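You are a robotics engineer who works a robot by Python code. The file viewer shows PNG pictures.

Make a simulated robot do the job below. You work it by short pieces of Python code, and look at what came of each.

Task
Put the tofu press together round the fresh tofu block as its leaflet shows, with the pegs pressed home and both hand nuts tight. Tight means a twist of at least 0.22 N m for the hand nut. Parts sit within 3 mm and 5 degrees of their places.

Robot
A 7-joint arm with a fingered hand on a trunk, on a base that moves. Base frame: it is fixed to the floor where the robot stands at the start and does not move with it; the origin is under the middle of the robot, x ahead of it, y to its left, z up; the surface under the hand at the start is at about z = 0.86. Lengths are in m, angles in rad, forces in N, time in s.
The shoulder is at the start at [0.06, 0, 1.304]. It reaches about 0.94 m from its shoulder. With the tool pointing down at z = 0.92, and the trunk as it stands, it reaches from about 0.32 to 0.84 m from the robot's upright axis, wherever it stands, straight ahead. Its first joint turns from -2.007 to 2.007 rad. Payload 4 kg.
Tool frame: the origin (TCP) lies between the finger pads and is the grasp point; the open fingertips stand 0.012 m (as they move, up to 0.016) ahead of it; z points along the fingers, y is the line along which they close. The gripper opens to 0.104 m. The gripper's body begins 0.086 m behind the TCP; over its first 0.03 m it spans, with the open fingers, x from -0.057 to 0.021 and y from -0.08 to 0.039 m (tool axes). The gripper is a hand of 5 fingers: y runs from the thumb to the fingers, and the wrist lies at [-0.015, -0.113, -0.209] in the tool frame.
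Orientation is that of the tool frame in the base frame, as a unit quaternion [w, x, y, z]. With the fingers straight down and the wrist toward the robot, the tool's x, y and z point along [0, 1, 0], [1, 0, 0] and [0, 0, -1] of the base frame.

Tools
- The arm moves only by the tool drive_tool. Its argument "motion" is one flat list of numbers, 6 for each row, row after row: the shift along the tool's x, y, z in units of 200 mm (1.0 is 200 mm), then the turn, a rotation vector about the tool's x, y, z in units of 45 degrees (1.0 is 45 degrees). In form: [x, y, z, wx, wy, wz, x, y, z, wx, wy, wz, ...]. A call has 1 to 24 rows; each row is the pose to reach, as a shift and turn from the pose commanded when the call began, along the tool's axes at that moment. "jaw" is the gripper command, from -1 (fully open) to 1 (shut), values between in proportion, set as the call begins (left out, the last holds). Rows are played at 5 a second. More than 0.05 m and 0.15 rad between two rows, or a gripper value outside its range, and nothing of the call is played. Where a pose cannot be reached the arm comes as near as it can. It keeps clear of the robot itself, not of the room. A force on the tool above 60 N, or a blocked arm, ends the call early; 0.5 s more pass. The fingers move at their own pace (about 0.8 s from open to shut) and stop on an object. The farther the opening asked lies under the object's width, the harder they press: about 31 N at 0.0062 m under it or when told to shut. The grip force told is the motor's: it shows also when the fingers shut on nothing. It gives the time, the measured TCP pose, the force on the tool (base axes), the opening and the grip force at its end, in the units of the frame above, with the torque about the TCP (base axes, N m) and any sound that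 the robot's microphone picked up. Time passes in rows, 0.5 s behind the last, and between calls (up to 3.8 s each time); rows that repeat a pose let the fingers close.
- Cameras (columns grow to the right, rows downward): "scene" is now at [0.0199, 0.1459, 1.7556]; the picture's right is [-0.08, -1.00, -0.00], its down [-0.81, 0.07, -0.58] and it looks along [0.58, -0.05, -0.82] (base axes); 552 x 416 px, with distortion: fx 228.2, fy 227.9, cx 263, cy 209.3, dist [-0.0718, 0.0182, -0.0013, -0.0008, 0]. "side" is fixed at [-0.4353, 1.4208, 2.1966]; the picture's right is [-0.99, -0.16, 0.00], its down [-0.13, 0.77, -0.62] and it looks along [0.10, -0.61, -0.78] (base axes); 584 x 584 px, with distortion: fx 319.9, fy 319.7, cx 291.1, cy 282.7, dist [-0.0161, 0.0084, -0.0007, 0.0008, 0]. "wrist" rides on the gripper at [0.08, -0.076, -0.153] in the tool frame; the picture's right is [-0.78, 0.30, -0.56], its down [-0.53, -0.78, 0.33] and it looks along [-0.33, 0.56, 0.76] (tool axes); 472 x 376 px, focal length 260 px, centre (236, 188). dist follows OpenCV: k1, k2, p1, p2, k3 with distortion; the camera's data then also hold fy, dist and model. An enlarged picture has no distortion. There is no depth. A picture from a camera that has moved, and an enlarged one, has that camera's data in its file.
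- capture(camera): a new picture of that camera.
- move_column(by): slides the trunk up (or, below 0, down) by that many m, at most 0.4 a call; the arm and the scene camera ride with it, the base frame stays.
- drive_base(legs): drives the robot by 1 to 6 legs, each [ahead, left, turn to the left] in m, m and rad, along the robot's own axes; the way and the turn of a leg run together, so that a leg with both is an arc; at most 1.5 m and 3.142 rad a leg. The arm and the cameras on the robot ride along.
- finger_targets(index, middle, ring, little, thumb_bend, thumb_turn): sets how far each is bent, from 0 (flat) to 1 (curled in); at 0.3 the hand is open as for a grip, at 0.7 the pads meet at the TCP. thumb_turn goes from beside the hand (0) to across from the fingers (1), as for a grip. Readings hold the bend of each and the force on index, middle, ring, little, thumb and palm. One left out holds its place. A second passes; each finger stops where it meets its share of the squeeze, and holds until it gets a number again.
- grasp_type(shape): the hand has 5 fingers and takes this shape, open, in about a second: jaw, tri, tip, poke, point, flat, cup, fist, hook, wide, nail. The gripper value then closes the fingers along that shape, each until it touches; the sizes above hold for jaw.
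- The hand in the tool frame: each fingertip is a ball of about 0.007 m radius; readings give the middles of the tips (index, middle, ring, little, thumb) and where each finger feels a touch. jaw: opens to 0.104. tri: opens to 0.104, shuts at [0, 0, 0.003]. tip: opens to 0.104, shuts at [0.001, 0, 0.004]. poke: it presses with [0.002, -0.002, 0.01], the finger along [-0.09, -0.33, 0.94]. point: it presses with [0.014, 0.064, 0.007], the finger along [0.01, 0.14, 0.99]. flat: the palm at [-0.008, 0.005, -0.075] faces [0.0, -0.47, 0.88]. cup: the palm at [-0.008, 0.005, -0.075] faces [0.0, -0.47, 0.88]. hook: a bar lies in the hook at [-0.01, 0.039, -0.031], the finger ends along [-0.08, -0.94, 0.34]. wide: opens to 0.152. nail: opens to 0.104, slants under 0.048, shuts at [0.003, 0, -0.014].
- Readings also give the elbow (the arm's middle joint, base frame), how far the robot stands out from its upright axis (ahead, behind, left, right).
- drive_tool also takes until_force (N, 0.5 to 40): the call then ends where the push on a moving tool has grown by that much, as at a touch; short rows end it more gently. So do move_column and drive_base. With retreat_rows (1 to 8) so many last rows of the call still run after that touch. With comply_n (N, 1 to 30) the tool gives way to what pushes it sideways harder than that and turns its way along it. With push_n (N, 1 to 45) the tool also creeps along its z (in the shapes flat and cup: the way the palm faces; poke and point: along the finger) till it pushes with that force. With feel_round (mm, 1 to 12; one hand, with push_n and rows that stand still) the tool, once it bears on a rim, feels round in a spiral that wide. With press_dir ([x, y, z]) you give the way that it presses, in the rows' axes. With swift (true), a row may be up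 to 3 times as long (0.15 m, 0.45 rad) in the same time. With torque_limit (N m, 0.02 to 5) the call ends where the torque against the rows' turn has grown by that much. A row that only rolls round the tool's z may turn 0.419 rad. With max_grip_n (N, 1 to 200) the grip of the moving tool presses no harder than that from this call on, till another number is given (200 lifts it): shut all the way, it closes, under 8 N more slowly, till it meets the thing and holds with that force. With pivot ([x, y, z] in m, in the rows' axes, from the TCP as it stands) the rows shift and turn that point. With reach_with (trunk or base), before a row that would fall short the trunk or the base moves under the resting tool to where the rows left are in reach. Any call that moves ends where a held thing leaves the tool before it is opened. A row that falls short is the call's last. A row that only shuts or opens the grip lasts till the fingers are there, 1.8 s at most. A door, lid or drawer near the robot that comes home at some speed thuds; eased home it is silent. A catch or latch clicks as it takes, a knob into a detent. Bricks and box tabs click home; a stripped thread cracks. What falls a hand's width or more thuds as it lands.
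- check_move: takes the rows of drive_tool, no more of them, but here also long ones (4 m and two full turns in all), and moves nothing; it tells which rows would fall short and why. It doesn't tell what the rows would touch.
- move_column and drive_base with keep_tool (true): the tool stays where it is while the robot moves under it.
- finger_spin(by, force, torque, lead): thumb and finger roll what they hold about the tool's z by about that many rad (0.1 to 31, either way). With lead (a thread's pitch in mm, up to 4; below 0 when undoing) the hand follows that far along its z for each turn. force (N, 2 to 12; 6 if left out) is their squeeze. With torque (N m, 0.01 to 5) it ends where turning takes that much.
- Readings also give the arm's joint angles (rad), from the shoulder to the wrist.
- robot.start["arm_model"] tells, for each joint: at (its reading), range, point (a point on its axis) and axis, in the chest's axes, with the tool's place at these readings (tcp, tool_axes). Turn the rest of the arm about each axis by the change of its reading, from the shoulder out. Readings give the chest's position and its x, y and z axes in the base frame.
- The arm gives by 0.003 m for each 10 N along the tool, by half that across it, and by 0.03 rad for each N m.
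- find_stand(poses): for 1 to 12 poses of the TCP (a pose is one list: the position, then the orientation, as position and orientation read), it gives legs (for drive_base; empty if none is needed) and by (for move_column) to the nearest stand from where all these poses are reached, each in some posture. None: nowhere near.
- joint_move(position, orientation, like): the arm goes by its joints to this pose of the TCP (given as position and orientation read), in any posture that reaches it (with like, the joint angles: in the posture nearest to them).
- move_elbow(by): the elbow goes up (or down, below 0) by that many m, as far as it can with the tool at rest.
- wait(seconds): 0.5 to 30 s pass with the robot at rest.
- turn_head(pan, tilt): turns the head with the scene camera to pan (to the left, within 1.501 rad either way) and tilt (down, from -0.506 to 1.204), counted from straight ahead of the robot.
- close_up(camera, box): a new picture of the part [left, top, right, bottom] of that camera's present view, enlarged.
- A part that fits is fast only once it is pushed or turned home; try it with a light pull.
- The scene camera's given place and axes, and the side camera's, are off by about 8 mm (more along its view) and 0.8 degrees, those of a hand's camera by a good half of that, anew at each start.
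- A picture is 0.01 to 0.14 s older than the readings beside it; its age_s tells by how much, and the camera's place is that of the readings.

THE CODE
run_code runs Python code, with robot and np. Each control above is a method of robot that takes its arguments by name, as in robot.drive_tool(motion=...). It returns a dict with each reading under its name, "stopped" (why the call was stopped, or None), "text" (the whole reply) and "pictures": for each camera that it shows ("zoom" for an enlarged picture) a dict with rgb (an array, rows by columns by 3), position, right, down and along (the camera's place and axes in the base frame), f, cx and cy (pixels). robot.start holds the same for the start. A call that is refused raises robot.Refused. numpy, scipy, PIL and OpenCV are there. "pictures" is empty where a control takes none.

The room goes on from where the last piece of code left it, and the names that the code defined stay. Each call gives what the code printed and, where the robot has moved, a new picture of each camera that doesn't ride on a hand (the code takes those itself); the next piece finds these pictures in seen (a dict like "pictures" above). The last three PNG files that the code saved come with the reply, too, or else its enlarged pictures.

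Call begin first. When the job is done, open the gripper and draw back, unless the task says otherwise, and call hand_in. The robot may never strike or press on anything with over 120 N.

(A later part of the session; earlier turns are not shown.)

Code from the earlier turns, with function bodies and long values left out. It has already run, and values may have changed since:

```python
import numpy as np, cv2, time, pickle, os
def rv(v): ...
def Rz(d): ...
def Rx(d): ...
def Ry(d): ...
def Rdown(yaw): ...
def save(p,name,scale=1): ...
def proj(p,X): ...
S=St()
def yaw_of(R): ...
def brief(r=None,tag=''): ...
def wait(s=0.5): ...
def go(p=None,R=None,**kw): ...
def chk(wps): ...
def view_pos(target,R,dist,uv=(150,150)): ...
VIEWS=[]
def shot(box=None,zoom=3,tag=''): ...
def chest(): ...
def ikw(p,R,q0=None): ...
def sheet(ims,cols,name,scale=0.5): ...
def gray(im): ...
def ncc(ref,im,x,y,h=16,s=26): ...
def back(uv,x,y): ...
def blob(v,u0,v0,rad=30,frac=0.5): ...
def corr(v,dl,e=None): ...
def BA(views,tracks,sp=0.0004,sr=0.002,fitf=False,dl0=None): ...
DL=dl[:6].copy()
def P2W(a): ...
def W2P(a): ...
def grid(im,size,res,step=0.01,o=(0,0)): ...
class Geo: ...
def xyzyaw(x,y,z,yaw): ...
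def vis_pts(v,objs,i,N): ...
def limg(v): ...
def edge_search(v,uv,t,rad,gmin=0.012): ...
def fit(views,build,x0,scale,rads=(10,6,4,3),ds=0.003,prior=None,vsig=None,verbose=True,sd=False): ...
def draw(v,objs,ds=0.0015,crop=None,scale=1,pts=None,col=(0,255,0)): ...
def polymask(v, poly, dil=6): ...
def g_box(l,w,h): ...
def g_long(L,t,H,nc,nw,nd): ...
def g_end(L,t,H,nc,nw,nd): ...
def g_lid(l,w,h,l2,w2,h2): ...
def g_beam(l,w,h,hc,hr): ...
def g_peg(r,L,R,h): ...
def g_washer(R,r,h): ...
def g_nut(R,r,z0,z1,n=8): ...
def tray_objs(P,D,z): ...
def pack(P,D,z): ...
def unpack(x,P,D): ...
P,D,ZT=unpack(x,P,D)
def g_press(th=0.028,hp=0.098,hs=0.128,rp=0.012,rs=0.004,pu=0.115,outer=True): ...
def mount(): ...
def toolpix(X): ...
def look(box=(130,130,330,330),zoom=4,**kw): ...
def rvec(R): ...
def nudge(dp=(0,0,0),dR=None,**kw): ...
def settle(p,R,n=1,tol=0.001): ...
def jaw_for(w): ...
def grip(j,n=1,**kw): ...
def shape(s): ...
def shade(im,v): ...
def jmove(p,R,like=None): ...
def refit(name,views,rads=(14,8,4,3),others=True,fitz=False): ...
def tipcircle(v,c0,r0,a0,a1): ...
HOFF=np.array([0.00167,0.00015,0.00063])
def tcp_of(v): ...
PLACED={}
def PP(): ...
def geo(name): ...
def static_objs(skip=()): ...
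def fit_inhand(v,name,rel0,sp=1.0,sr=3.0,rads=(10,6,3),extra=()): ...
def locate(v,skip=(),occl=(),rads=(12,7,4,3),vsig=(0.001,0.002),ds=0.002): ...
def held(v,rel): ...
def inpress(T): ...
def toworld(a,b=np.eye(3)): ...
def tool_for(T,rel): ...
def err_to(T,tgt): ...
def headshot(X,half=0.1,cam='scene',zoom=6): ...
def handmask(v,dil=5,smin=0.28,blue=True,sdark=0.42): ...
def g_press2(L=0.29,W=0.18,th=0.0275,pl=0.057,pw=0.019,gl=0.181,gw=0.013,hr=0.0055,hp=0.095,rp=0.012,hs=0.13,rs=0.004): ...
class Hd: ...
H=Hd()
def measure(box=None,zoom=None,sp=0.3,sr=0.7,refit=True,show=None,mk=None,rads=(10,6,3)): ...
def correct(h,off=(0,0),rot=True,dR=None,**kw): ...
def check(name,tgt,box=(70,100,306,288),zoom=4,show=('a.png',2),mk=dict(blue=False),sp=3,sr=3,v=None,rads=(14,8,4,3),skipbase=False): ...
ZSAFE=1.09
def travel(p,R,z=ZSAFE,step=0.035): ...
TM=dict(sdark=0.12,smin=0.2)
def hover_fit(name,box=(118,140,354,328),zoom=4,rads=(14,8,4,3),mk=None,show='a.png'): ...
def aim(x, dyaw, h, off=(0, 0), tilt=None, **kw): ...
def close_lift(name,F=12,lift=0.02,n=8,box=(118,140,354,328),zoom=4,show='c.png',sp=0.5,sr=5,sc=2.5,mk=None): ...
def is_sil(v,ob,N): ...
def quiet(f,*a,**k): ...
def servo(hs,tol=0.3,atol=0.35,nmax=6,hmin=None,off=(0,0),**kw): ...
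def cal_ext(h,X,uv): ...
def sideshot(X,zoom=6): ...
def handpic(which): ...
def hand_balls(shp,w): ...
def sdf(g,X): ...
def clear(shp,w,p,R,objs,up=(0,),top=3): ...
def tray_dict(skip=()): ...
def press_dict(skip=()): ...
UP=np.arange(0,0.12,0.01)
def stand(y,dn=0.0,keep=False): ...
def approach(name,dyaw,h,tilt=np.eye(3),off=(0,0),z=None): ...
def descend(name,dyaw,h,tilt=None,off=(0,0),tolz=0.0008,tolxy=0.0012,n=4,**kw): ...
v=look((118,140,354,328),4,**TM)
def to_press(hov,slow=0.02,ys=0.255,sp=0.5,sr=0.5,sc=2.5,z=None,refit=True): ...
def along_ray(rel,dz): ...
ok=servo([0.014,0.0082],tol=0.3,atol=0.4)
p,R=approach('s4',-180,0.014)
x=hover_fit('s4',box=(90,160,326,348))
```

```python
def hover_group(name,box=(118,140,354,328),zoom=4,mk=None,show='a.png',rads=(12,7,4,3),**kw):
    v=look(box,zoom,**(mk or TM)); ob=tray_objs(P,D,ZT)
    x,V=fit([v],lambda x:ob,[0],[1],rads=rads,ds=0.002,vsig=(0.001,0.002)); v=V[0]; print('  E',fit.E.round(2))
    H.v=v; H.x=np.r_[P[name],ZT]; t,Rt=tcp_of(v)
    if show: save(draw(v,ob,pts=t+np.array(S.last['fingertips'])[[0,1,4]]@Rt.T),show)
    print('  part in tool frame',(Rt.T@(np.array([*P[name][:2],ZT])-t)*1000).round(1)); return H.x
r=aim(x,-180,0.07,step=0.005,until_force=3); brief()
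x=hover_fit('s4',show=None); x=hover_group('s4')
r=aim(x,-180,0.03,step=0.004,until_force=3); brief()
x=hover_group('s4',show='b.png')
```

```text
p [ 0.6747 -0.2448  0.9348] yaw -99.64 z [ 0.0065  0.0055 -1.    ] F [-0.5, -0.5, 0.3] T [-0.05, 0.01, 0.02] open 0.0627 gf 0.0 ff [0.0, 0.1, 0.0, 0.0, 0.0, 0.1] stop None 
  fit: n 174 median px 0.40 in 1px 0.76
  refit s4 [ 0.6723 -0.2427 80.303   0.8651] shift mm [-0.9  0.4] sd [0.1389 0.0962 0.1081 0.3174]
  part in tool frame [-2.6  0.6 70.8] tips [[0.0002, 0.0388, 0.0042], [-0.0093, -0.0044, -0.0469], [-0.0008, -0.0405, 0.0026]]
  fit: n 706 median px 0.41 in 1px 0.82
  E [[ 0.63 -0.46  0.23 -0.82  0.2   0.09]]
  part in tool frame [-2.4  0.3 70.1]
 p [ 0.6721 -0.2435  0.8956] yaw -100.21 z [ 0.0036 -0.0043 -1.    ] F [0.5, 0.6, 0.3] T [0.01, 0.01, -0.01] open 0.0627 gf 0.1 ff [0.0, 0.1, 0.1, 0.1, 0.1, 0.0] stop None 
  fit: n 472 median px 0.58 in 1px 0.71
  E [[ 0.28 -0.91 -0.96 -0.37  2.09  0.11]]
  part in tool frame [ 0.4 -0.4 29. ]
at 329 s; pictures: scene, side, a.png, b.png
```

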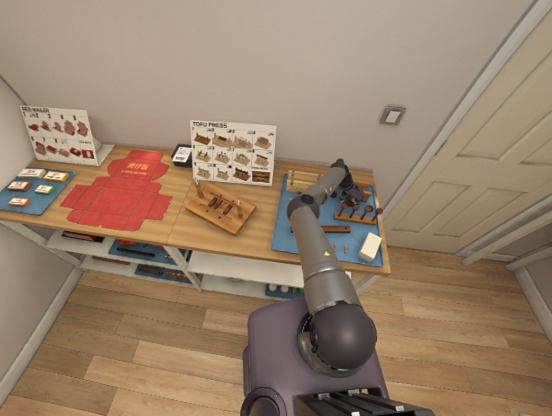

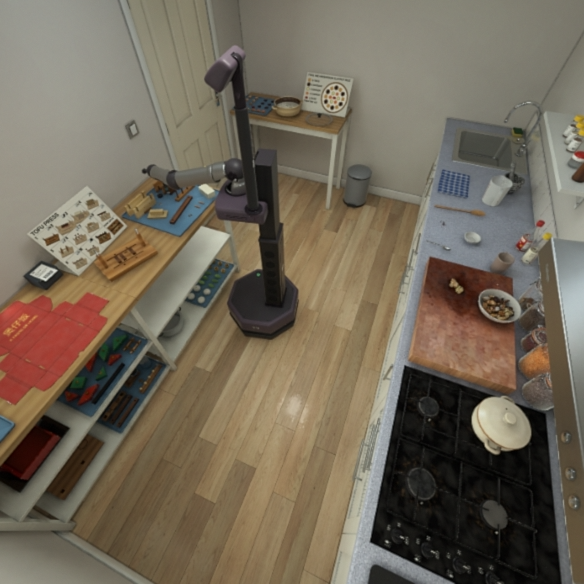

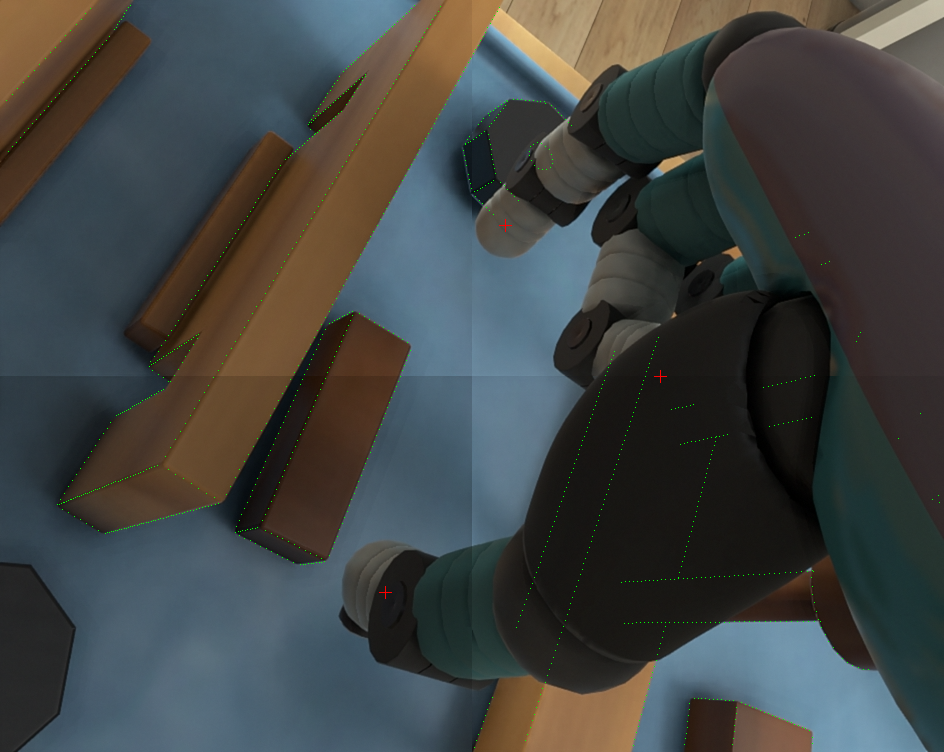

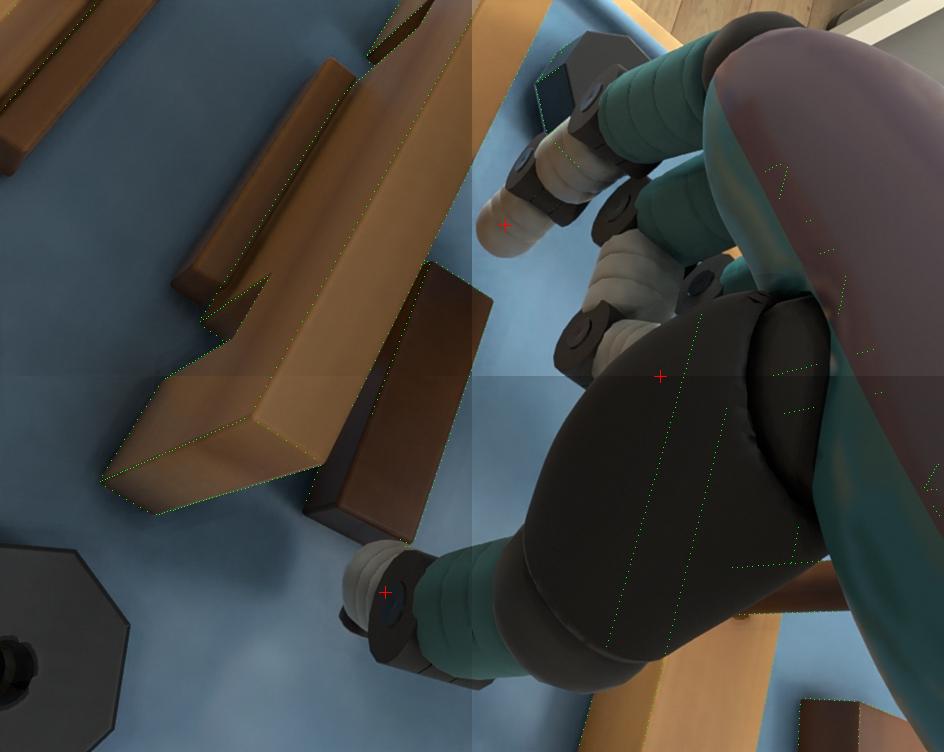

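```python
for i in range(4):
    r=aim(H.x,-180,0.0137,step=0.002 if i==0 else 0.001,until_force=3); brief()
    x=quiet(hover_group,'s4'); t,Rt=tcp_of(H.v); d=t-[x[0],x[1],ZT+0.0137]
    if r['stopped'] or (abs(d[2])<0.0007 and np.abs(d[:2]).max()<0.0012): break
if not r['stopped']:
    r=grip(1,8,max_grip_n=12); brief()
    H.rel0=(Rt.T@(np.array([x[0],x[1],ZT])-t),Rt.T@Rz(x[2])); H.name='s4'
    r=nudge([0,0,0.012],step=0.003,hold=6); brief()
    if r['gripper_force']>8 and r['opening']>0.048:
        r=go([S.cp[0],S.cp[1],0.99],step=0.005,until_force=4); brief()
        v=look((118,140,354,328),4,**TM); H.rel=fit_inhand(v,'s4',H.rel0,sp=1,sr=0.5); print(H.rel); save(draw(v,[(geo('s4'),held(v,H.rel))],crop=[0],scale=2.5),'c.png')
```

```text
p [ 0.6732 -0.2458  0.88  ] yaw -99.52 z [-0.0002 -0.002  -1.    ] F [0.0, 0.1, -0.4] T [0.0, 0.01, -0.02] open 0.0627 gf 0.0 ff [0.0, 0.1, 0.0, 0.0, 0.0, 0.0] stop None 
  E [[ 0.97 -1.12  0.81 -0.01  2.52 -1.07]]
  part in tool frame [-0.4 -0.8 13.9]
 p [ 0.6732 -0.2455  0.8795] yaw -99.52 z [ 0.002  -0.0002 -1.    ] F [0.23, 0.04, 0.14] T [-0.01, 0.0, 0.0] open 0.0492 gf 11.6 ff [12.0, 0.0, 0.1, 0.0, 12.0, 0.0] stop None 
 p [ 0.6721 -0.246   0.8923] yaw -99.52 z [-0.0002 -0.002  -1.    ] F [-0.07, -0.01, -0.08] T [-0.01, 0.0, -0.03] open 0.0492 gf 11.9 ff [11.7, 0.1, 0.0, 0.1, 11.8, 0.0] stop None 
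 p [ 0.6728 -0.2432  0.9908] yaw -99.52 z [-0.0002 -0.002  -1.    ] F [0.5, -0.5, 0.5] T [-0.02, 0.03, -0.03] open 0.0492 gf 12.2 ff [11.8, 0.0, 0.0, 0.0, 11.7, 0.0] stop None 
  fit: n 174 median px 0.23 in 1px 0.63
  in hand change mm [ 0.71 -0.6  -0.05] deg [ 0.22  0.29 -0.25] sd [0.16 0.16 0.34 0.39 0.35 0.19]
(array([ 0.0004, -0.0004,  0.014 ]), array([[ 0.0053, -1.    ,  0.006 ],
       [-1.    , -0.0052,  0.0074],
       [-0.0074, -0.0061, -1.    ]]))
at 340 s; pictures: scene, side, a.png, c.png
```

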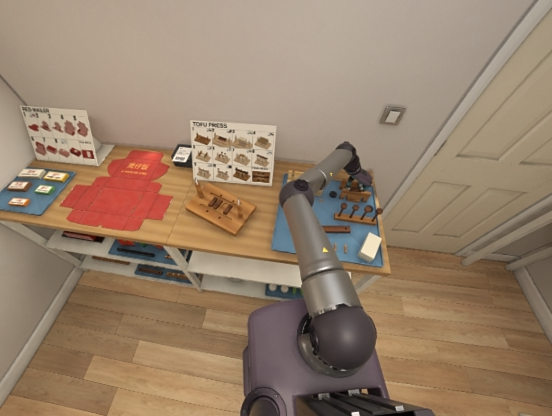

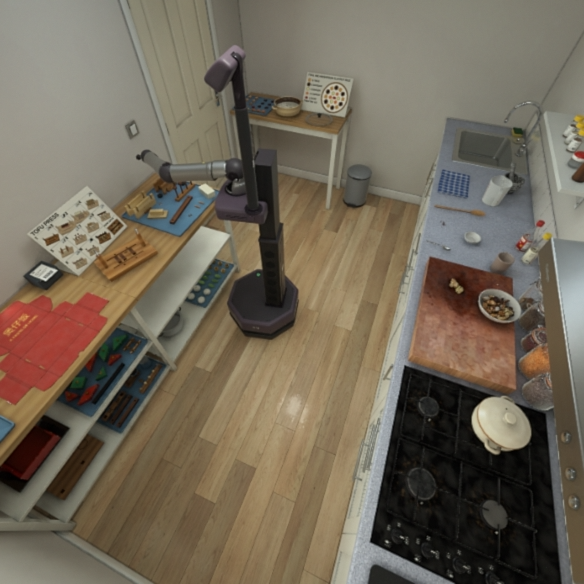

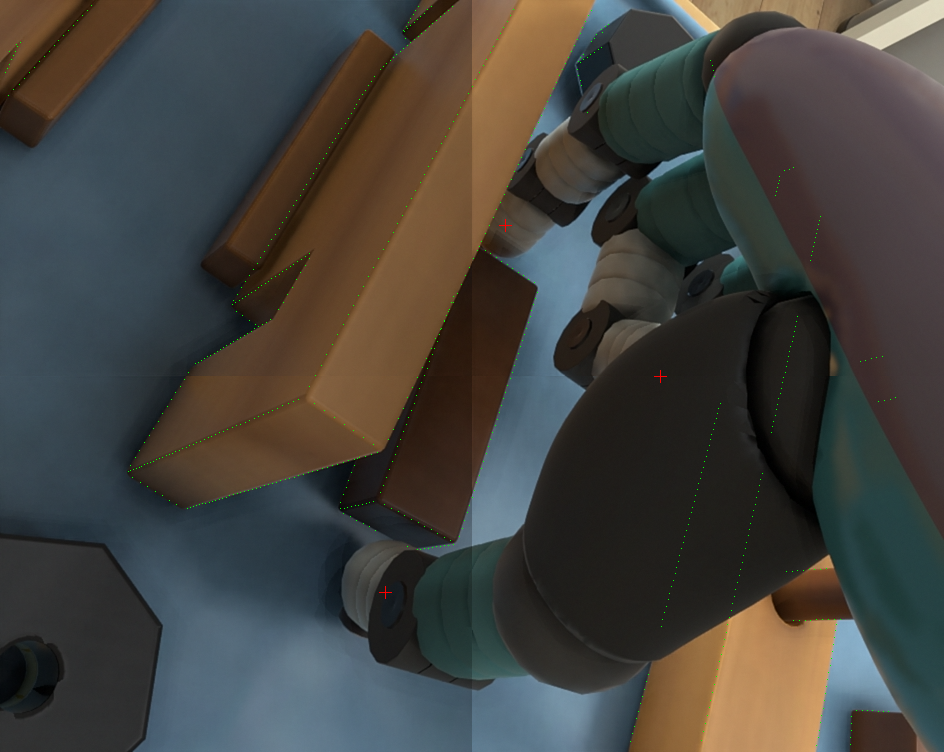

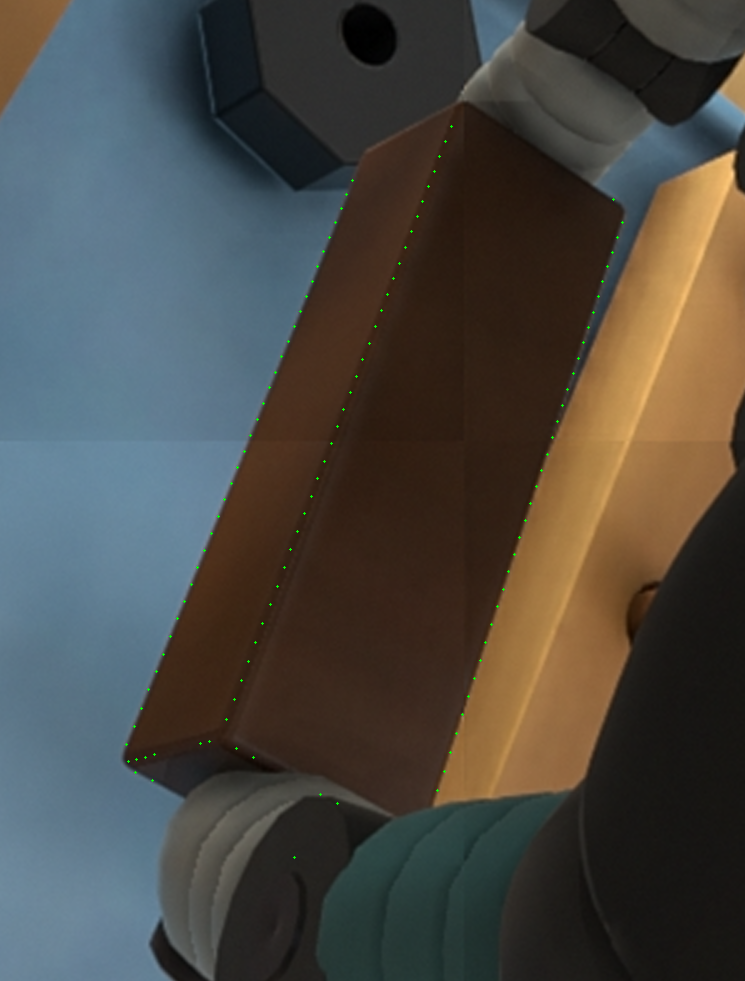

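```python
r=go([S.cp[0],S.cp[1],1.09],step=0.02); r=go([0.60,0.0,1.09],Rdown(-50),step=0.03,astep=0.1)
H.tgt=(np.array([-0.0145,0,-0.006]),Rz(90))
e=to_press(0.024)
ok=servo([0.016,0.0105,0.0082],tol=0.3,atol=0.4); print(ok)
if ok:
    r=nudge([0,0,-0.008],step=0.0007,until_force=2.5); brief()
    e=quiet(measure,refit=False,show=('b.png',2.5))
    if e[0][2]<5:
        r=grip(jaw_for(0.063),5); r=nudge([0,0,0.035],step=0.006,hold=1); brief()
        res=quiet(check,H.name,H.tgt,box=(70,150,306,338),rads=(5,3),sp=1,sr=1,show=('c.png',2.5))
```

```text
[0.6822 0.3684 0.9229] -33.87111623787068 [ 0.0095  0.0009 -1.    ]
  base at [0.0608, 0.2548, 1.2926]
 p [0.6844 0.3661 1.0883] yaw -33.64 z [ 0.0088  0.0047 -0.9999] F [0.4, 0.3, -0.2] T [0.01, -0.02, -0.01] open 0.0489 gf 12.3 ff [12.0, 0.1, 0.1, 0.0, 12.0, 0.0] stop None 
[-1.077, 1.197, -1.201, 1.606, 0.981, 0.583, 0.335]
 p [0.6807 0.3673 0.9241] yaw -33.69 z [ 0.0088  0.0047 -1.    ] F [-0.1, -0.7, -0.2] T [0.01, -0.05, 0.02] open 0.0489 gf 12.2 ff [12.0, 0.1, 0.0, 0.0, 12.1, 0.1] stop None 
[-0.967, 1.445, -0.944, 1.515, 1.134, 0.321, 0.349]
  in hand change mm [ 0.11 -0.18 -0.45] deg [-0.35  0.24  0.06] sd [0.08 0.16 0.27 0.31 0.37 0.16]
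  PART err mm [ 0.04  0.53 24.77] deg [0.17 0.31 0.17] | tcp [0.6817 0.3688 0.9241] cmd [0.6811 0.3671 0.9235]
  PART err mm [-0.85 -0.29 15.47] deg [-0.28  0.04 -0.29] | tcp [0.6817 0.3677 0.9148] cmd [0.6815 0.3667 0.9147]
  PART err mm [ 0.77 -0.34  9.33] deg [-0.31  0.2   0.2 ] | tcp [0.6827 0.369  0.9087] cmd [0.6818 0.3675 0.9098]
  PART err mm [-0.04  0.72  8.06] deg [0.44 0.05 0.16] | tcp [0.6815 0.3688 0.9074] cmd [0.6811 0.367  0.9086]
  PART err mm [-0.75  0.16  7.4 ] deg [ 0.04 -0.02 -0.22] | tcp [0.6815 0.3679 0.9067] cmd [0.6816 0.3667 0.9088]
  PART err mm [-0.32 -0.79  8.54] deg [ 0.01 -0.08 -0.35] | tcp [0.6825 0.3677 0.9079] cmd [0.6822 0.3672 0.9096]
  PART err mm [0.06 0.5  8.87] deg [ 0.01 -0.05  0.04] | tcp [0.6816 0.3688 0.9082] cmd [0.6817 0.3679 0.9093]
  PART err mm [0.55 0.28 8.09] deg [-0.03  0.03  0.15] | tcp [0.6821 0.3691 0.9074] cmd [0.6821 0.3676 0.9086]
  PART err mm [ 0.17 -1.04  8.85] deg [0.03 0.09 0.1 ] | tcp [0.683  0.368  0.9082] cmd [0.682  0.367  0.9087]
False
at 363 s; pictures: scene, side, a.png
```

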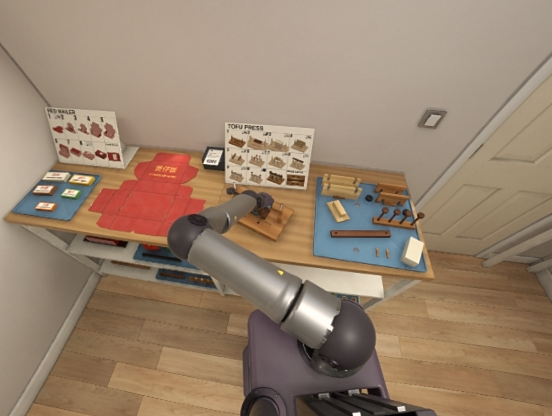

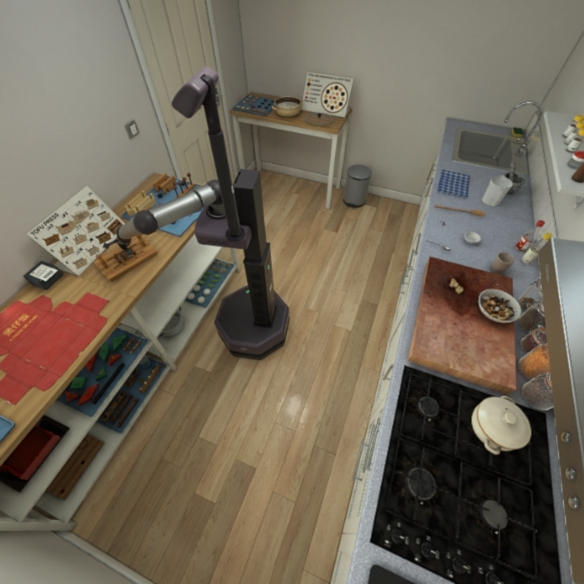

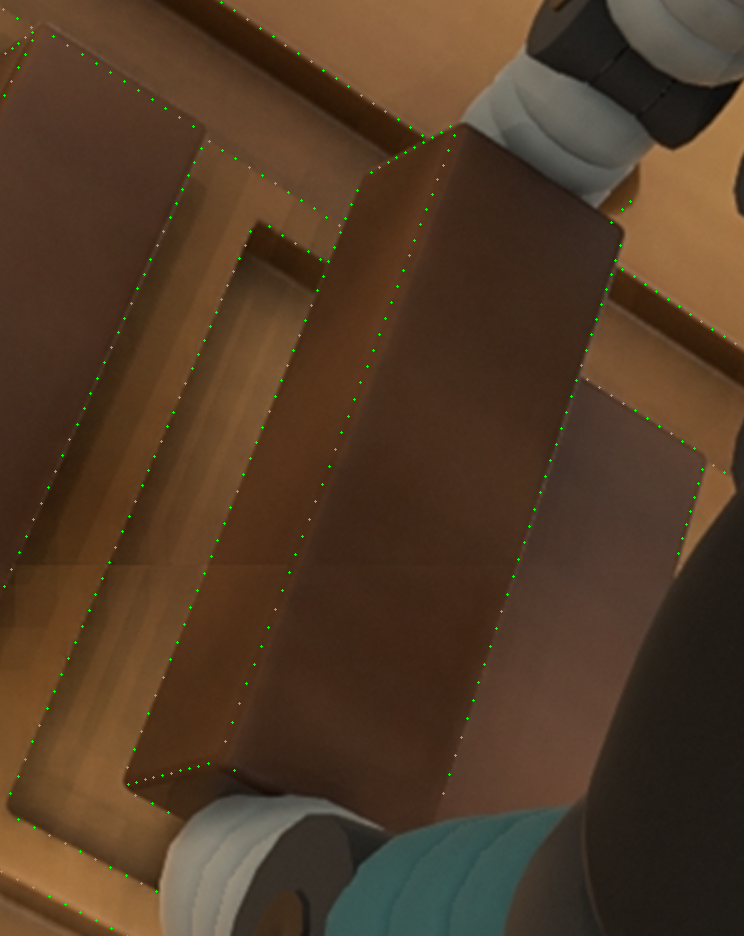

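```python
lib16=r'''
def fine(h,tol=0.3,atol=0.35,nmax=10,off=(0,0),gain=0.5,ztol=1.0,rtol=0.6,**kw):
    tol=np.ones(2)*tol
    for i in range(nmax+1):
        e=H.e; d=e[0]-[off[0]*1000,off[1]*1000,h*1000]; w=e[1].copy()
        if (np.abs(d[:2])<tol).all() and abs(w[2])<atol and abs(d[2])<ztol*1.5 and np.abs(w[:2]).max()<rtol: return True
        if i==nmax: return False
        g=np.where(np.abs(d)>2,0.85,gain); d=-d*g
        if abs(d[2]/g[2])<ztol: d[2]=0
        w=-w*np.where(np.abs(w)>0.8,0.9,0.6); w[:2]=np.where(np.abs(e[1][:2])<rtol*0.6,0,w[:2])
        if abs(e[1][2])<atol*0.4: w[2]=0
        Rp=PP()[1]; dR=rv(Rp@np.radians(w)); t=tcp_of(H.v)[0]
        dp=Rp@d/1000+(dR-np.eye(3))@(t-H.T[0])
        nudge(dp,dR,step=0.002,hold=1); quiet(measure,refit=False,**kw)
'''
open('/workdir/lib16.py','w').write(lib16); exec(lib16)
ok=fine(0.008); print(ok)
if ok:
    r=nudge([0,0,-0.008],step=0.0007,until_force=2.5); brief()
    e=quiet(measure,refit=False,show=('b.png',2.5))
    if e[0][2]<5:
        r=grip(jaw_for(0.063),5); r=nudge([0,0,0.035],step=0.006,hold=1); brief()
        res=quiet(check,H.name,H.tgt,box=(70,150,306,338),rads=(5,3),sp=1,sr=1,show=('c.png',2.5))
```

```text
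PART err mm [-0.07 -0.4   8.38] deg [ 0.03 -0.03  0.15] | tcp [0.6823 0.3682 0.9077] cmd [0.6815 0.3672 0.9087]
  PART err mm [ 0.14 -0.58  8.73] deg [ 0.04 -0.02  0.15] | tcp [0.6826 0.3683 0.9081] cmd [0.6814 0.3673 0.9087]
  PART err mm [ 0.11 -0.53  8.29] deg [ 0.04 -0.01  0.15] | tcp [0.6825 0.3683 0.9076] cmd [0.6811 0.3675 0.9087]
  PART err mm [ 0.33 -0.26  8.84] deg [ 0.03 -0.01  0.15] | tcp [0.6824 0.3686 0.9082] cmd [0.6808 0.3676 0.9087]
  PART err mm [ 0.42 -0.47  8.83] deg [-0.06  0.05 -0.29] | tcp [0.6826 0.3686 0.9082] cmd [0.6806 0.3675 0.9087]
  PART err mm [ 0.45 -0.22  8.69] deg [-0.02  0.07 -0.34] | tcp [0.6825 0.3687 0.908 ] cmd [0.6803 0.3675 0.9087]
  PART err mm [-0.87  0.65  8.54] deg [0.04 0.23 0.09] | tcp [0.681  0.3682 0.9079] cmd [0.6801 0.3673 0.9087]
  PART err mm [-0.48  0.68  8.59] deg [0.01 0.23 0.12] | tcp [0.6812 0.3685 0.9079] cmd [0.6806 0.3675 0.9087]
  PART err mm [0.01 0.2  8.69] deg [0.02 0.19 0.16] | tcp [0.6819 0.3686 0.908 ] cmd [0.681  0.3675 0.9087]
True
 p [0.6808 0.3654 0.9018] yaw -33.80 z [ 0.0133  0.0048 -0.9999] F [1.1, 0.7, 0.5] T [-0.01, 0.0, 0.02] open 0.0489 gf 12.4 ff [12.5, 0.0, 0.0, 0.1, 12.6, 0.1] stop stopped in row 12: the force on the tool changed by as much as was asked; the commanded pose now lies on the row's line, as far along as the tool got 
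  PART err mm [-0.39 -0.12  2.44] deg [0.03 0.14 0.15] | tcp [0.6819 0.3681 0.9018] cmd [0.6808 0.3654 0.9018]
 p [0.6815 0.3655 0.9367] yaw -33.80 z [ 0.0115  0.0039 -0.9999] F [0.3, -0.1, -1.0] T [0.01, 0.01, -0.02] open 0.0655 gf 0.0 ff [0.1, 0.0, 0.0, 0.0, 0.0, 0.0] stop None 
  CHECK s4 mm [-0.79 -0.13 -0.73] deg [-0.18 -0.7   0.04] sd [0.12 0.41 0.55 0.51 0.32 0.18]
at 375 s; pictures: scene, side, b.png, c.png
```

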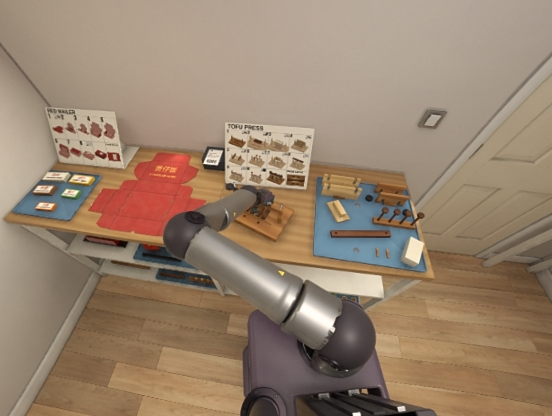

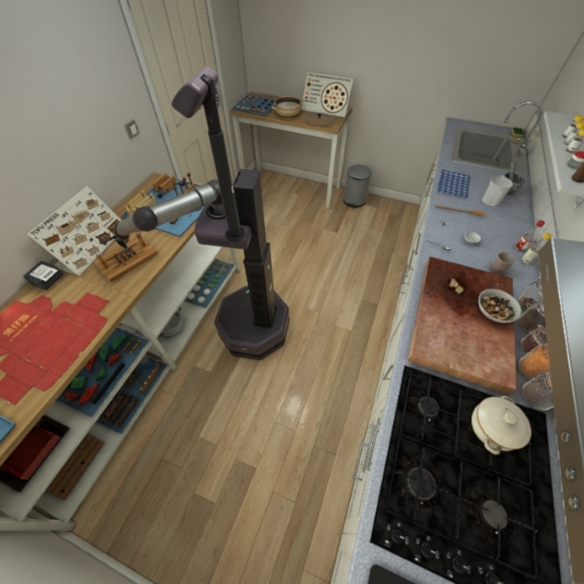

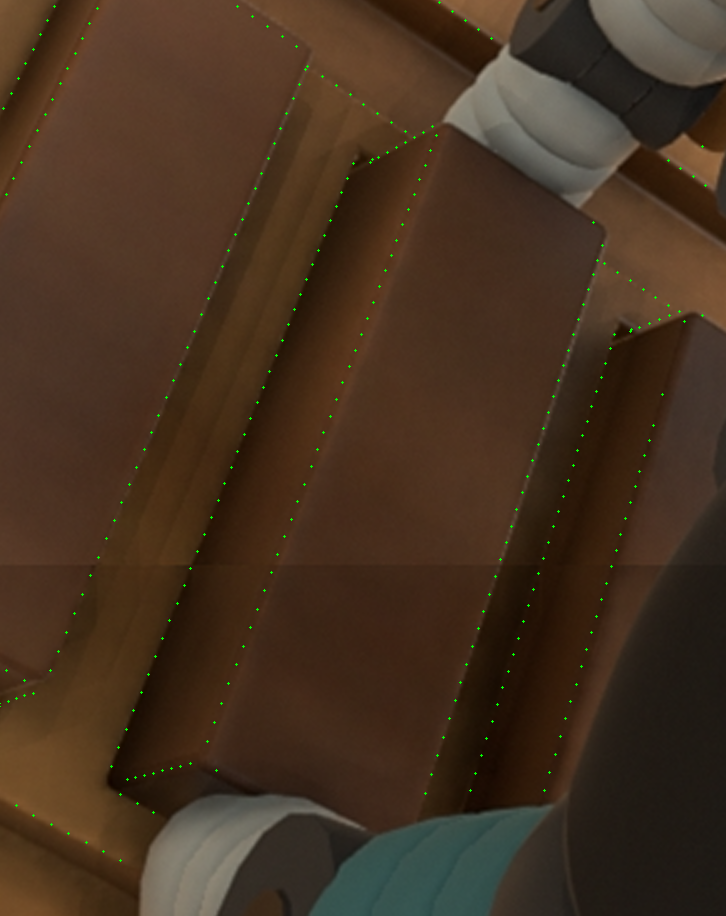

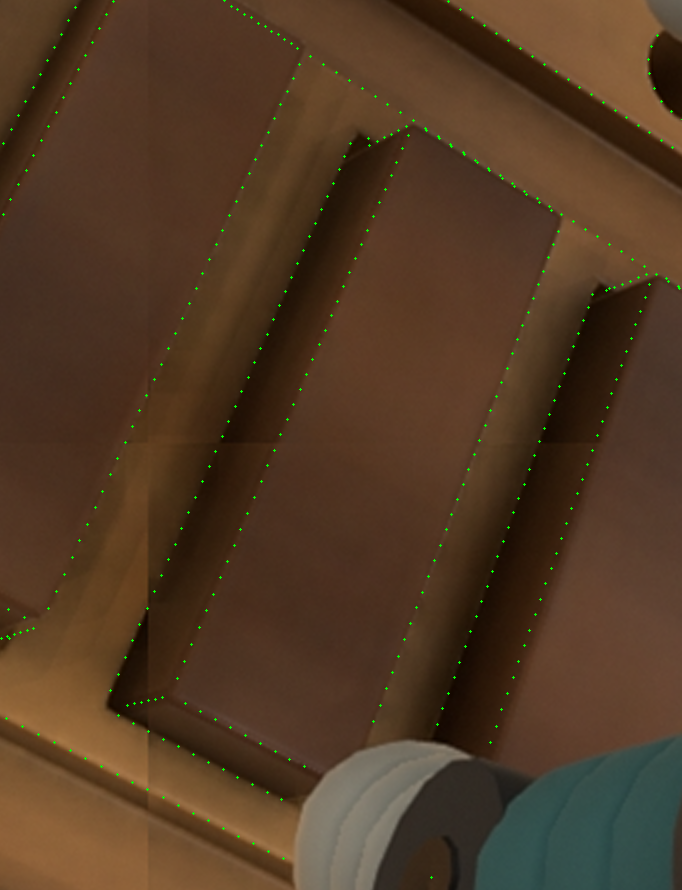

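```python
PLACED['s4']=H.tgt; P.pop('s4')
lib17=r'''
def ballmask(v,dil=0.003,shp=None,w=None):
    ft=np.array(S.last['fingertips']); shp=shp or S.last['shape']; shp={'nail':'tip'}.get(shp,shp)
    w=w if w is not None else ft[0,1]-ft[4,1]-0.0147
    B=hand_balls(shp,w); t,Rt=tcp_of(v); X=B[:,:3]@Rt.T+t; dep=(X-v['position'])@np.array(v['along']); uv=proj(v,X)
    m=np.zeros(v['rgb'].shape[:2],np.uint8)
    for (a,b),d,r,tag in zip(uv,dep,B[:,3],B[:,4]):
        if d>0.03 and tag<6: cv2.circle(m,(int(a),int(b)),int((r+dil)*v['f']/d*np.sqrt(1+((a-v['cx'])**2+(b-v['cy'])**2)/v['f']**2)),1,-1)
    return m>0
def look(box=(130,130,330,330),zoom=4,ball=None,**kw):
    v=corr(shot(list(box),zoom),DL); VIEWS.pop()
    v['mask']=ballmask(v,ball) if ball is not None else handmask(v,**kw)
    return v
def survey(specs,tg=(0,0,0.01),box=(39,50,275,332),zoom=4,zmin=1.06):
    V=[]
    for yaw,tx,ty,d in specs:
        R=Rdown(yaw)@Rx(tx)@Ry(ty); p=view_pos(toworld(tg)[0],R,d,(150,190)); assert p[2]>=zmin,p
        r=go(p,R,hold=2,step=0.03,astep=0.1); assert not r['stopped'],r['stopped']
        V.append(look(box,zoom,ball=0.004))
    return V
def fit_placed(V,names,rads=(5,3),sp=2,sr=2):
    V=[quiet(locate,v) for v in V]; out={}
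    for n in names:
        T0=toworld(*PLACED[n]); g=geo(n); oc=[]
        for g1,T1 in static_objs((n,)):
            g2=Geo(); g2.box=g1.box; g2.cyl=g1.cyl; oc.append((g2,T1))
        x,_=fit(V,lambda x:[(g,(T0[0]+x[:3],rv(np.radians(x[3:]))@T0[1]))]+oc,np.zeros(6),[0.001]*3+[1]*3,rads=rads,ds=0.0015,prior=[sp]*3+[sr]*3,verbose=False)
        T=(T0[0]+x[:3],rv(np.radians(x[3:]))@T0[1]); e=err_to(T,IDEAL.get(n,PLACED[n])); out[n]=inpress(T)
        print(' ',n,'mm',e[0].round(2),'deg',e[1].round(2),'sd',(fit.sd*[1000,1000,1000,1,1,1]).round(2))
    return V,out
IDEAL=globals().get('IDEAL',{})
'''
open('/workdir/lib17.py','w').write(lib17); exec(lib17)
r=go([S.cp[0],S.cp[1],1.08],step=0.015)
V=survey([(-35,0,0,0.37),(10,-5,-15,0.39),(50,0,0,0.37)])
V,out=fit_placed(V,['s1','s2','s3','s4'])
sheet([shade(draw(v,static_objs()),v) for v in V],3,'a.png',0.6)
```

```text
s1 mm [-0.14 -0.29  0.34] deg [ 0.27  0.79 -0.11] sd [0.1  0.1  0.1  0.37 0.29 0.1 ]
  s2 mm [ 0.17 -0.69 -0.02] deg [0.09 0.66 0.02] sd [0.12 0.14 0.14 0.49 0.41 0.12]
  s3 mm [-0.26  0.37  0.85] deg [ 0.32  0.21 -0.05] sd [0.1  0.14 0.11 0.5  0.36 0.1 ]
  s4 mm [-0.63  0.59  0.84] deg [0.23 0.39 0.06] sd [0.1  0.12 0.12 0.44 0.33 0.1 ]
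at 384 s; pictures: scene, side, a.png
```

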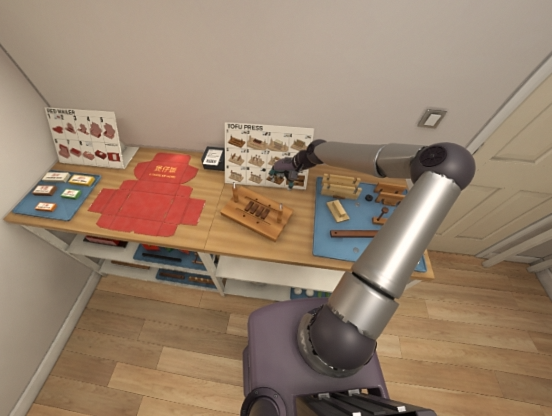

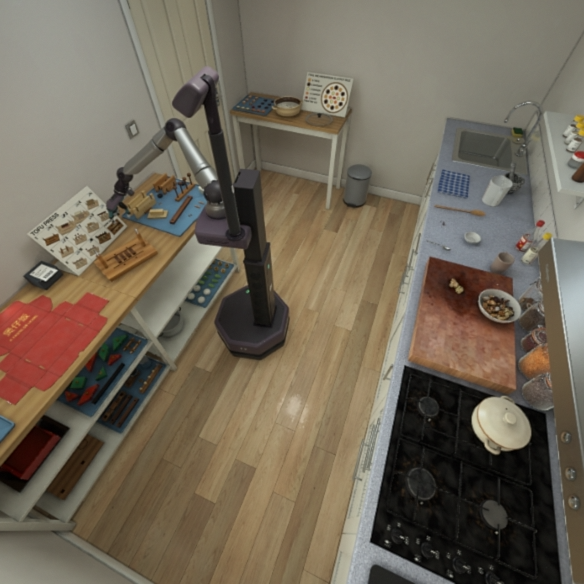

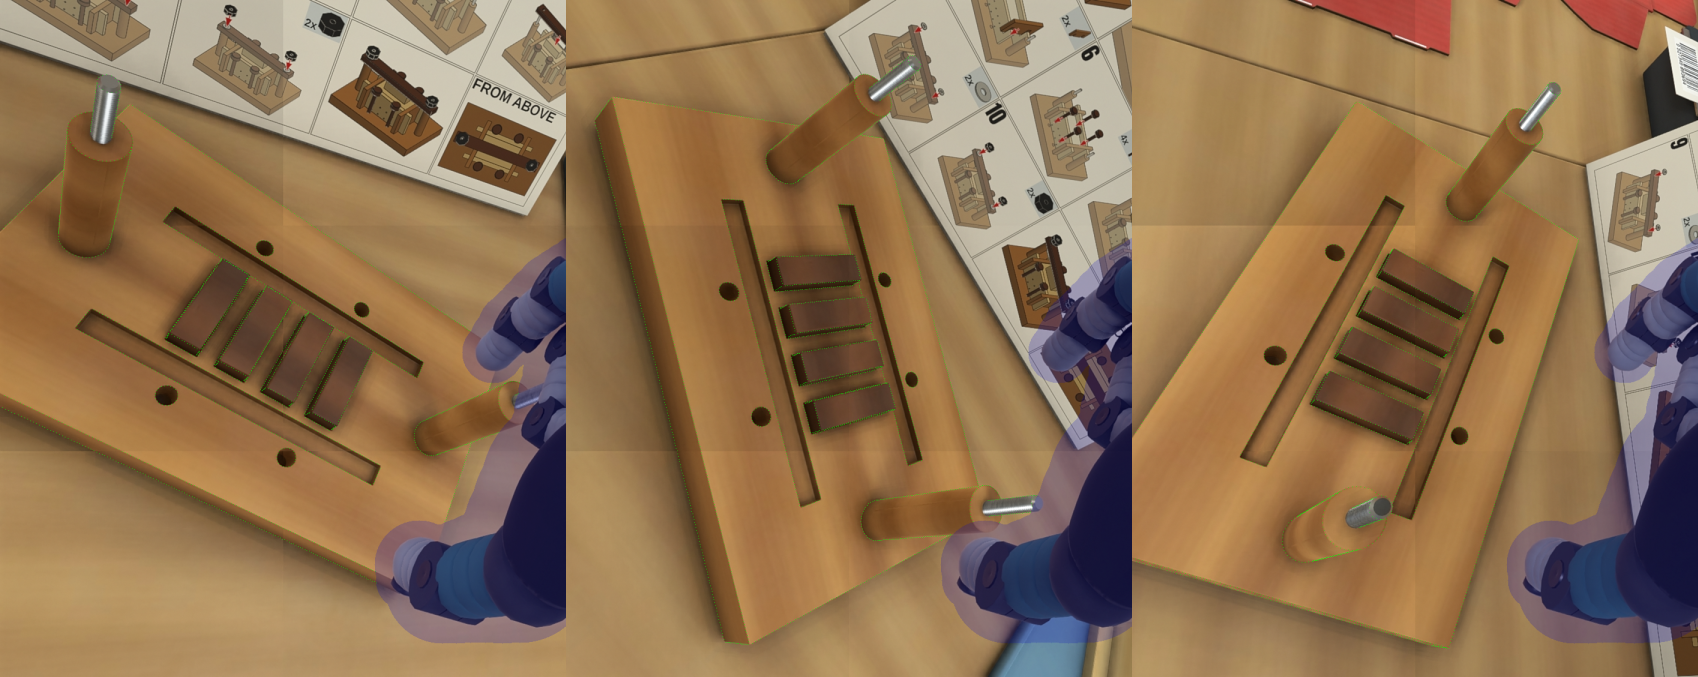

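```python
for n in out: IDEAL[n]=PLACED[n]; PLACED[n]=(out[n][0]*[1,1,0]+[0,0,-0.0056],PLACED[n][1])
r=go([0.55,0.12,1.11],Rdown(50)); shape('tri'); grip(jaw_for(0.076),4)
stand(0.02)
print(clear('tri',0.076,np.array([*P['tofu'][:2],ZT+0.030]),Rdown(P['tofu'][2]+90),tray_dict(),UP))
p,R=approach('tofu',90,0.030); print(S.last['joint angles'])
r=go(p+[0,0,0.07],R,step=0.02,hold=1); brief()
BM=dict(ball=0.002)
x=hover_fit('tofu',box=(60,94,375,376),zoom=3,mk=BM); print(S.last['joint angles'],S.last['elbow'])
r=wait(2); print(r['mean force'])
```

```text
base at [0.0013, 0.0233, 1.2908]
[(9.0, 'tofu', 'thumb'), (46.1, 'beam', 'middle'), (72.3, 'p3', 'palm')]
[1.569, 1.114, 1.087, 1.573, -0.344, 0.976, -1.503]
 p [ 0.4313 -0.2608  0.9663] yaw 51.93 z [-0.0007 -0.0019 -1.    ] F [0.2, -0.1, 0.0] T [-0.02, 0.01, -0.01] open 0.075 gf 0.0 ff [0.0, 0.1, 0.0, 0.0, 0.0, 0.0] stop None 
  fit: n 301 median px 0.38 in 1px 0.73
  refit tofu [  0.4298  -0.2625 -37.9254   0.865 ] shift mm [0.5 0.4] sd [0.0806 0.0582 0.0617 0.228 ]
  part in tool frame [ -0.4  -3.7 100.8] tips [[0.0089, 0.0446, 0.0037], [-0.0093, 0.0445, 0.0036], [0.001, -0.0458, 0.0029]]
[1.499, 1.335, 0.948, 1.529, -0.45, 0.801, -1.576] [0.0838, -0.3155, 1.3717]
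[0.13, 0.11, -0.07]
at 398 s; pictures: scene, side, a.png
```

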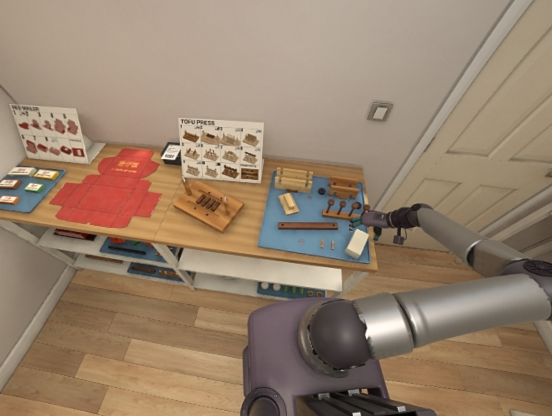

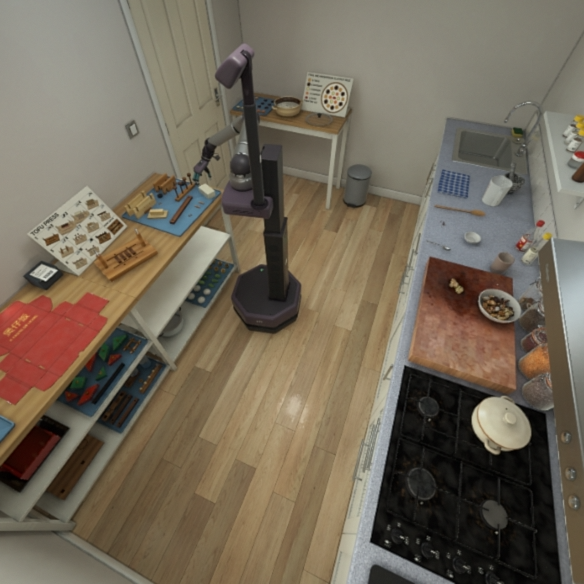

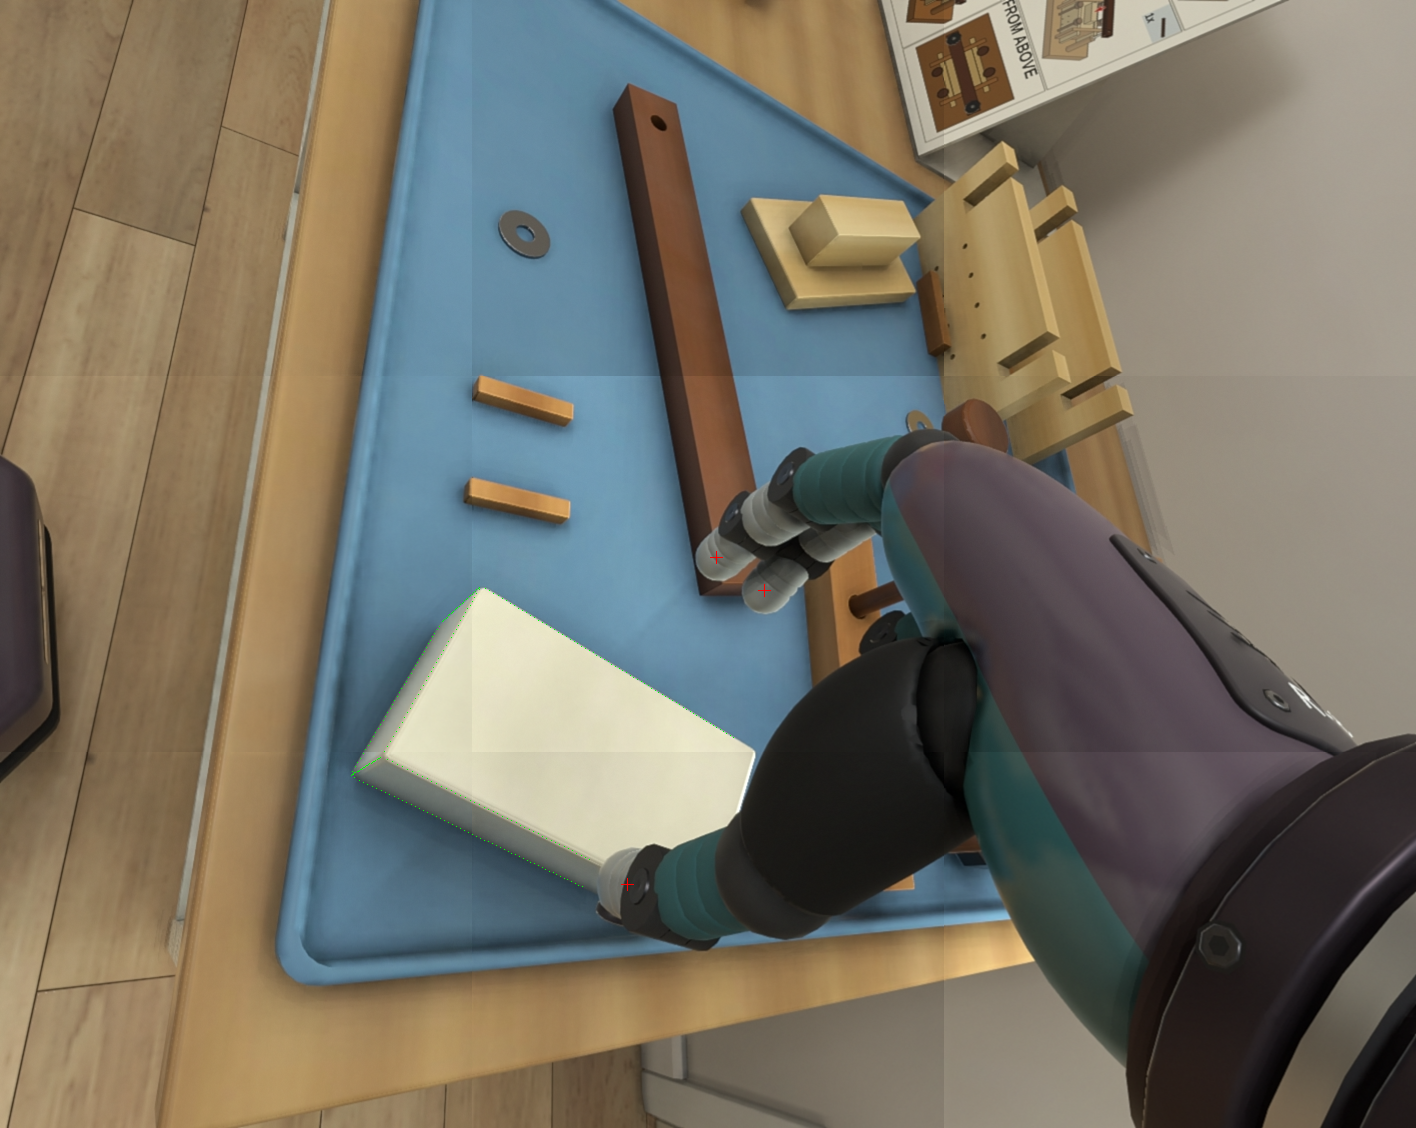

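```python
KW=dict(box=(100,125,257,376),zoom=3,mk=BM)
r=aim(x,90,0.06,step=0.005); x=quiet(hover_fit,'tofu',**KW)
ok=descend('tofu',90,0.029,tolz=0.0015,tolxy=0.0012,**KW); print(ok)
r=grip(jaw_for(0.065),4,max_grip_n=3.5); brief(); print(r['fingertips'])
x=quiet(hover_fit,'tofu',**KW)
```

```text
refit tofu [  0.429   -0.2634 -37.891    0.8669] shift mm [-0.2 -0.5] sd [0.0806 0.0637 0.063  0.1907]
  part in tool frame [-0.1  0.3 58.4] tips [[0.0089, 0.0446, 0.0037], [-0.0093, 0.0445, 0.0036], [0.001, -0.0458, 0.0029]]
  refit tofu [  0.4307  -0.2617 -38.0947   0.8658] shift mm [1.5 1.2] sd [0.0749 0.0551 0.0877 0.1935]
  part in tool frame [-0.3  1.4 31.8] tips [[0.0089, 0.0446, 0.0037], [-0.0093, 0.0445, 0.0036], [0.001, -0.0458, 0.0029]]
  refit tofu [  0.4296  -0.2628 -38.1749   0.8657] shift mm [0.4 0.1] sd [0.0738 0.0552 0.0818 0.1832]
  part in tool frame [ 0.4 -0.1 27.7] tips [[0.0089, 0.0446, 0.0037], [-0.0093, 0.0445, 0.0036], [0.001, -0.0458, 0.0029]]
True
 p [ 0.4289 -0.2654  0.8935] yaw 52.08 z [ 0.0013  0.0038 -1.    ] F [-0.05, -0.03, -0.02] T [0.01, -0.04, 0.0] open 0.0646 gf 0.1 ff [0.0, 0.0, 0.0, 0.1, 0.2, 0.1] stop None 
[[0.0079, 0.04, 0.0039], [-0.0085, 0.0396, 0.004], [-0.0253, -0.0074, -0.056], [-0.0361, -0.0088, -0.0614], [0.0004, -0.0404, 0.0032]]
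  refit tofu [  0.4297  -0.2627 -38.1744   0.8653] shift mm [0.5 0.2] sd [0.0814 0.0648 0.0914 0.1897]
  part in tool frame [ 0.2 -0.1 28.1] tips [[0.0079, 0.04, 0.0039], [-0.0085, 0.0396, 0.004], [0.0004, -0.0404, 0.0032]]
at 407 s; pictures: scene, side, a.png
```

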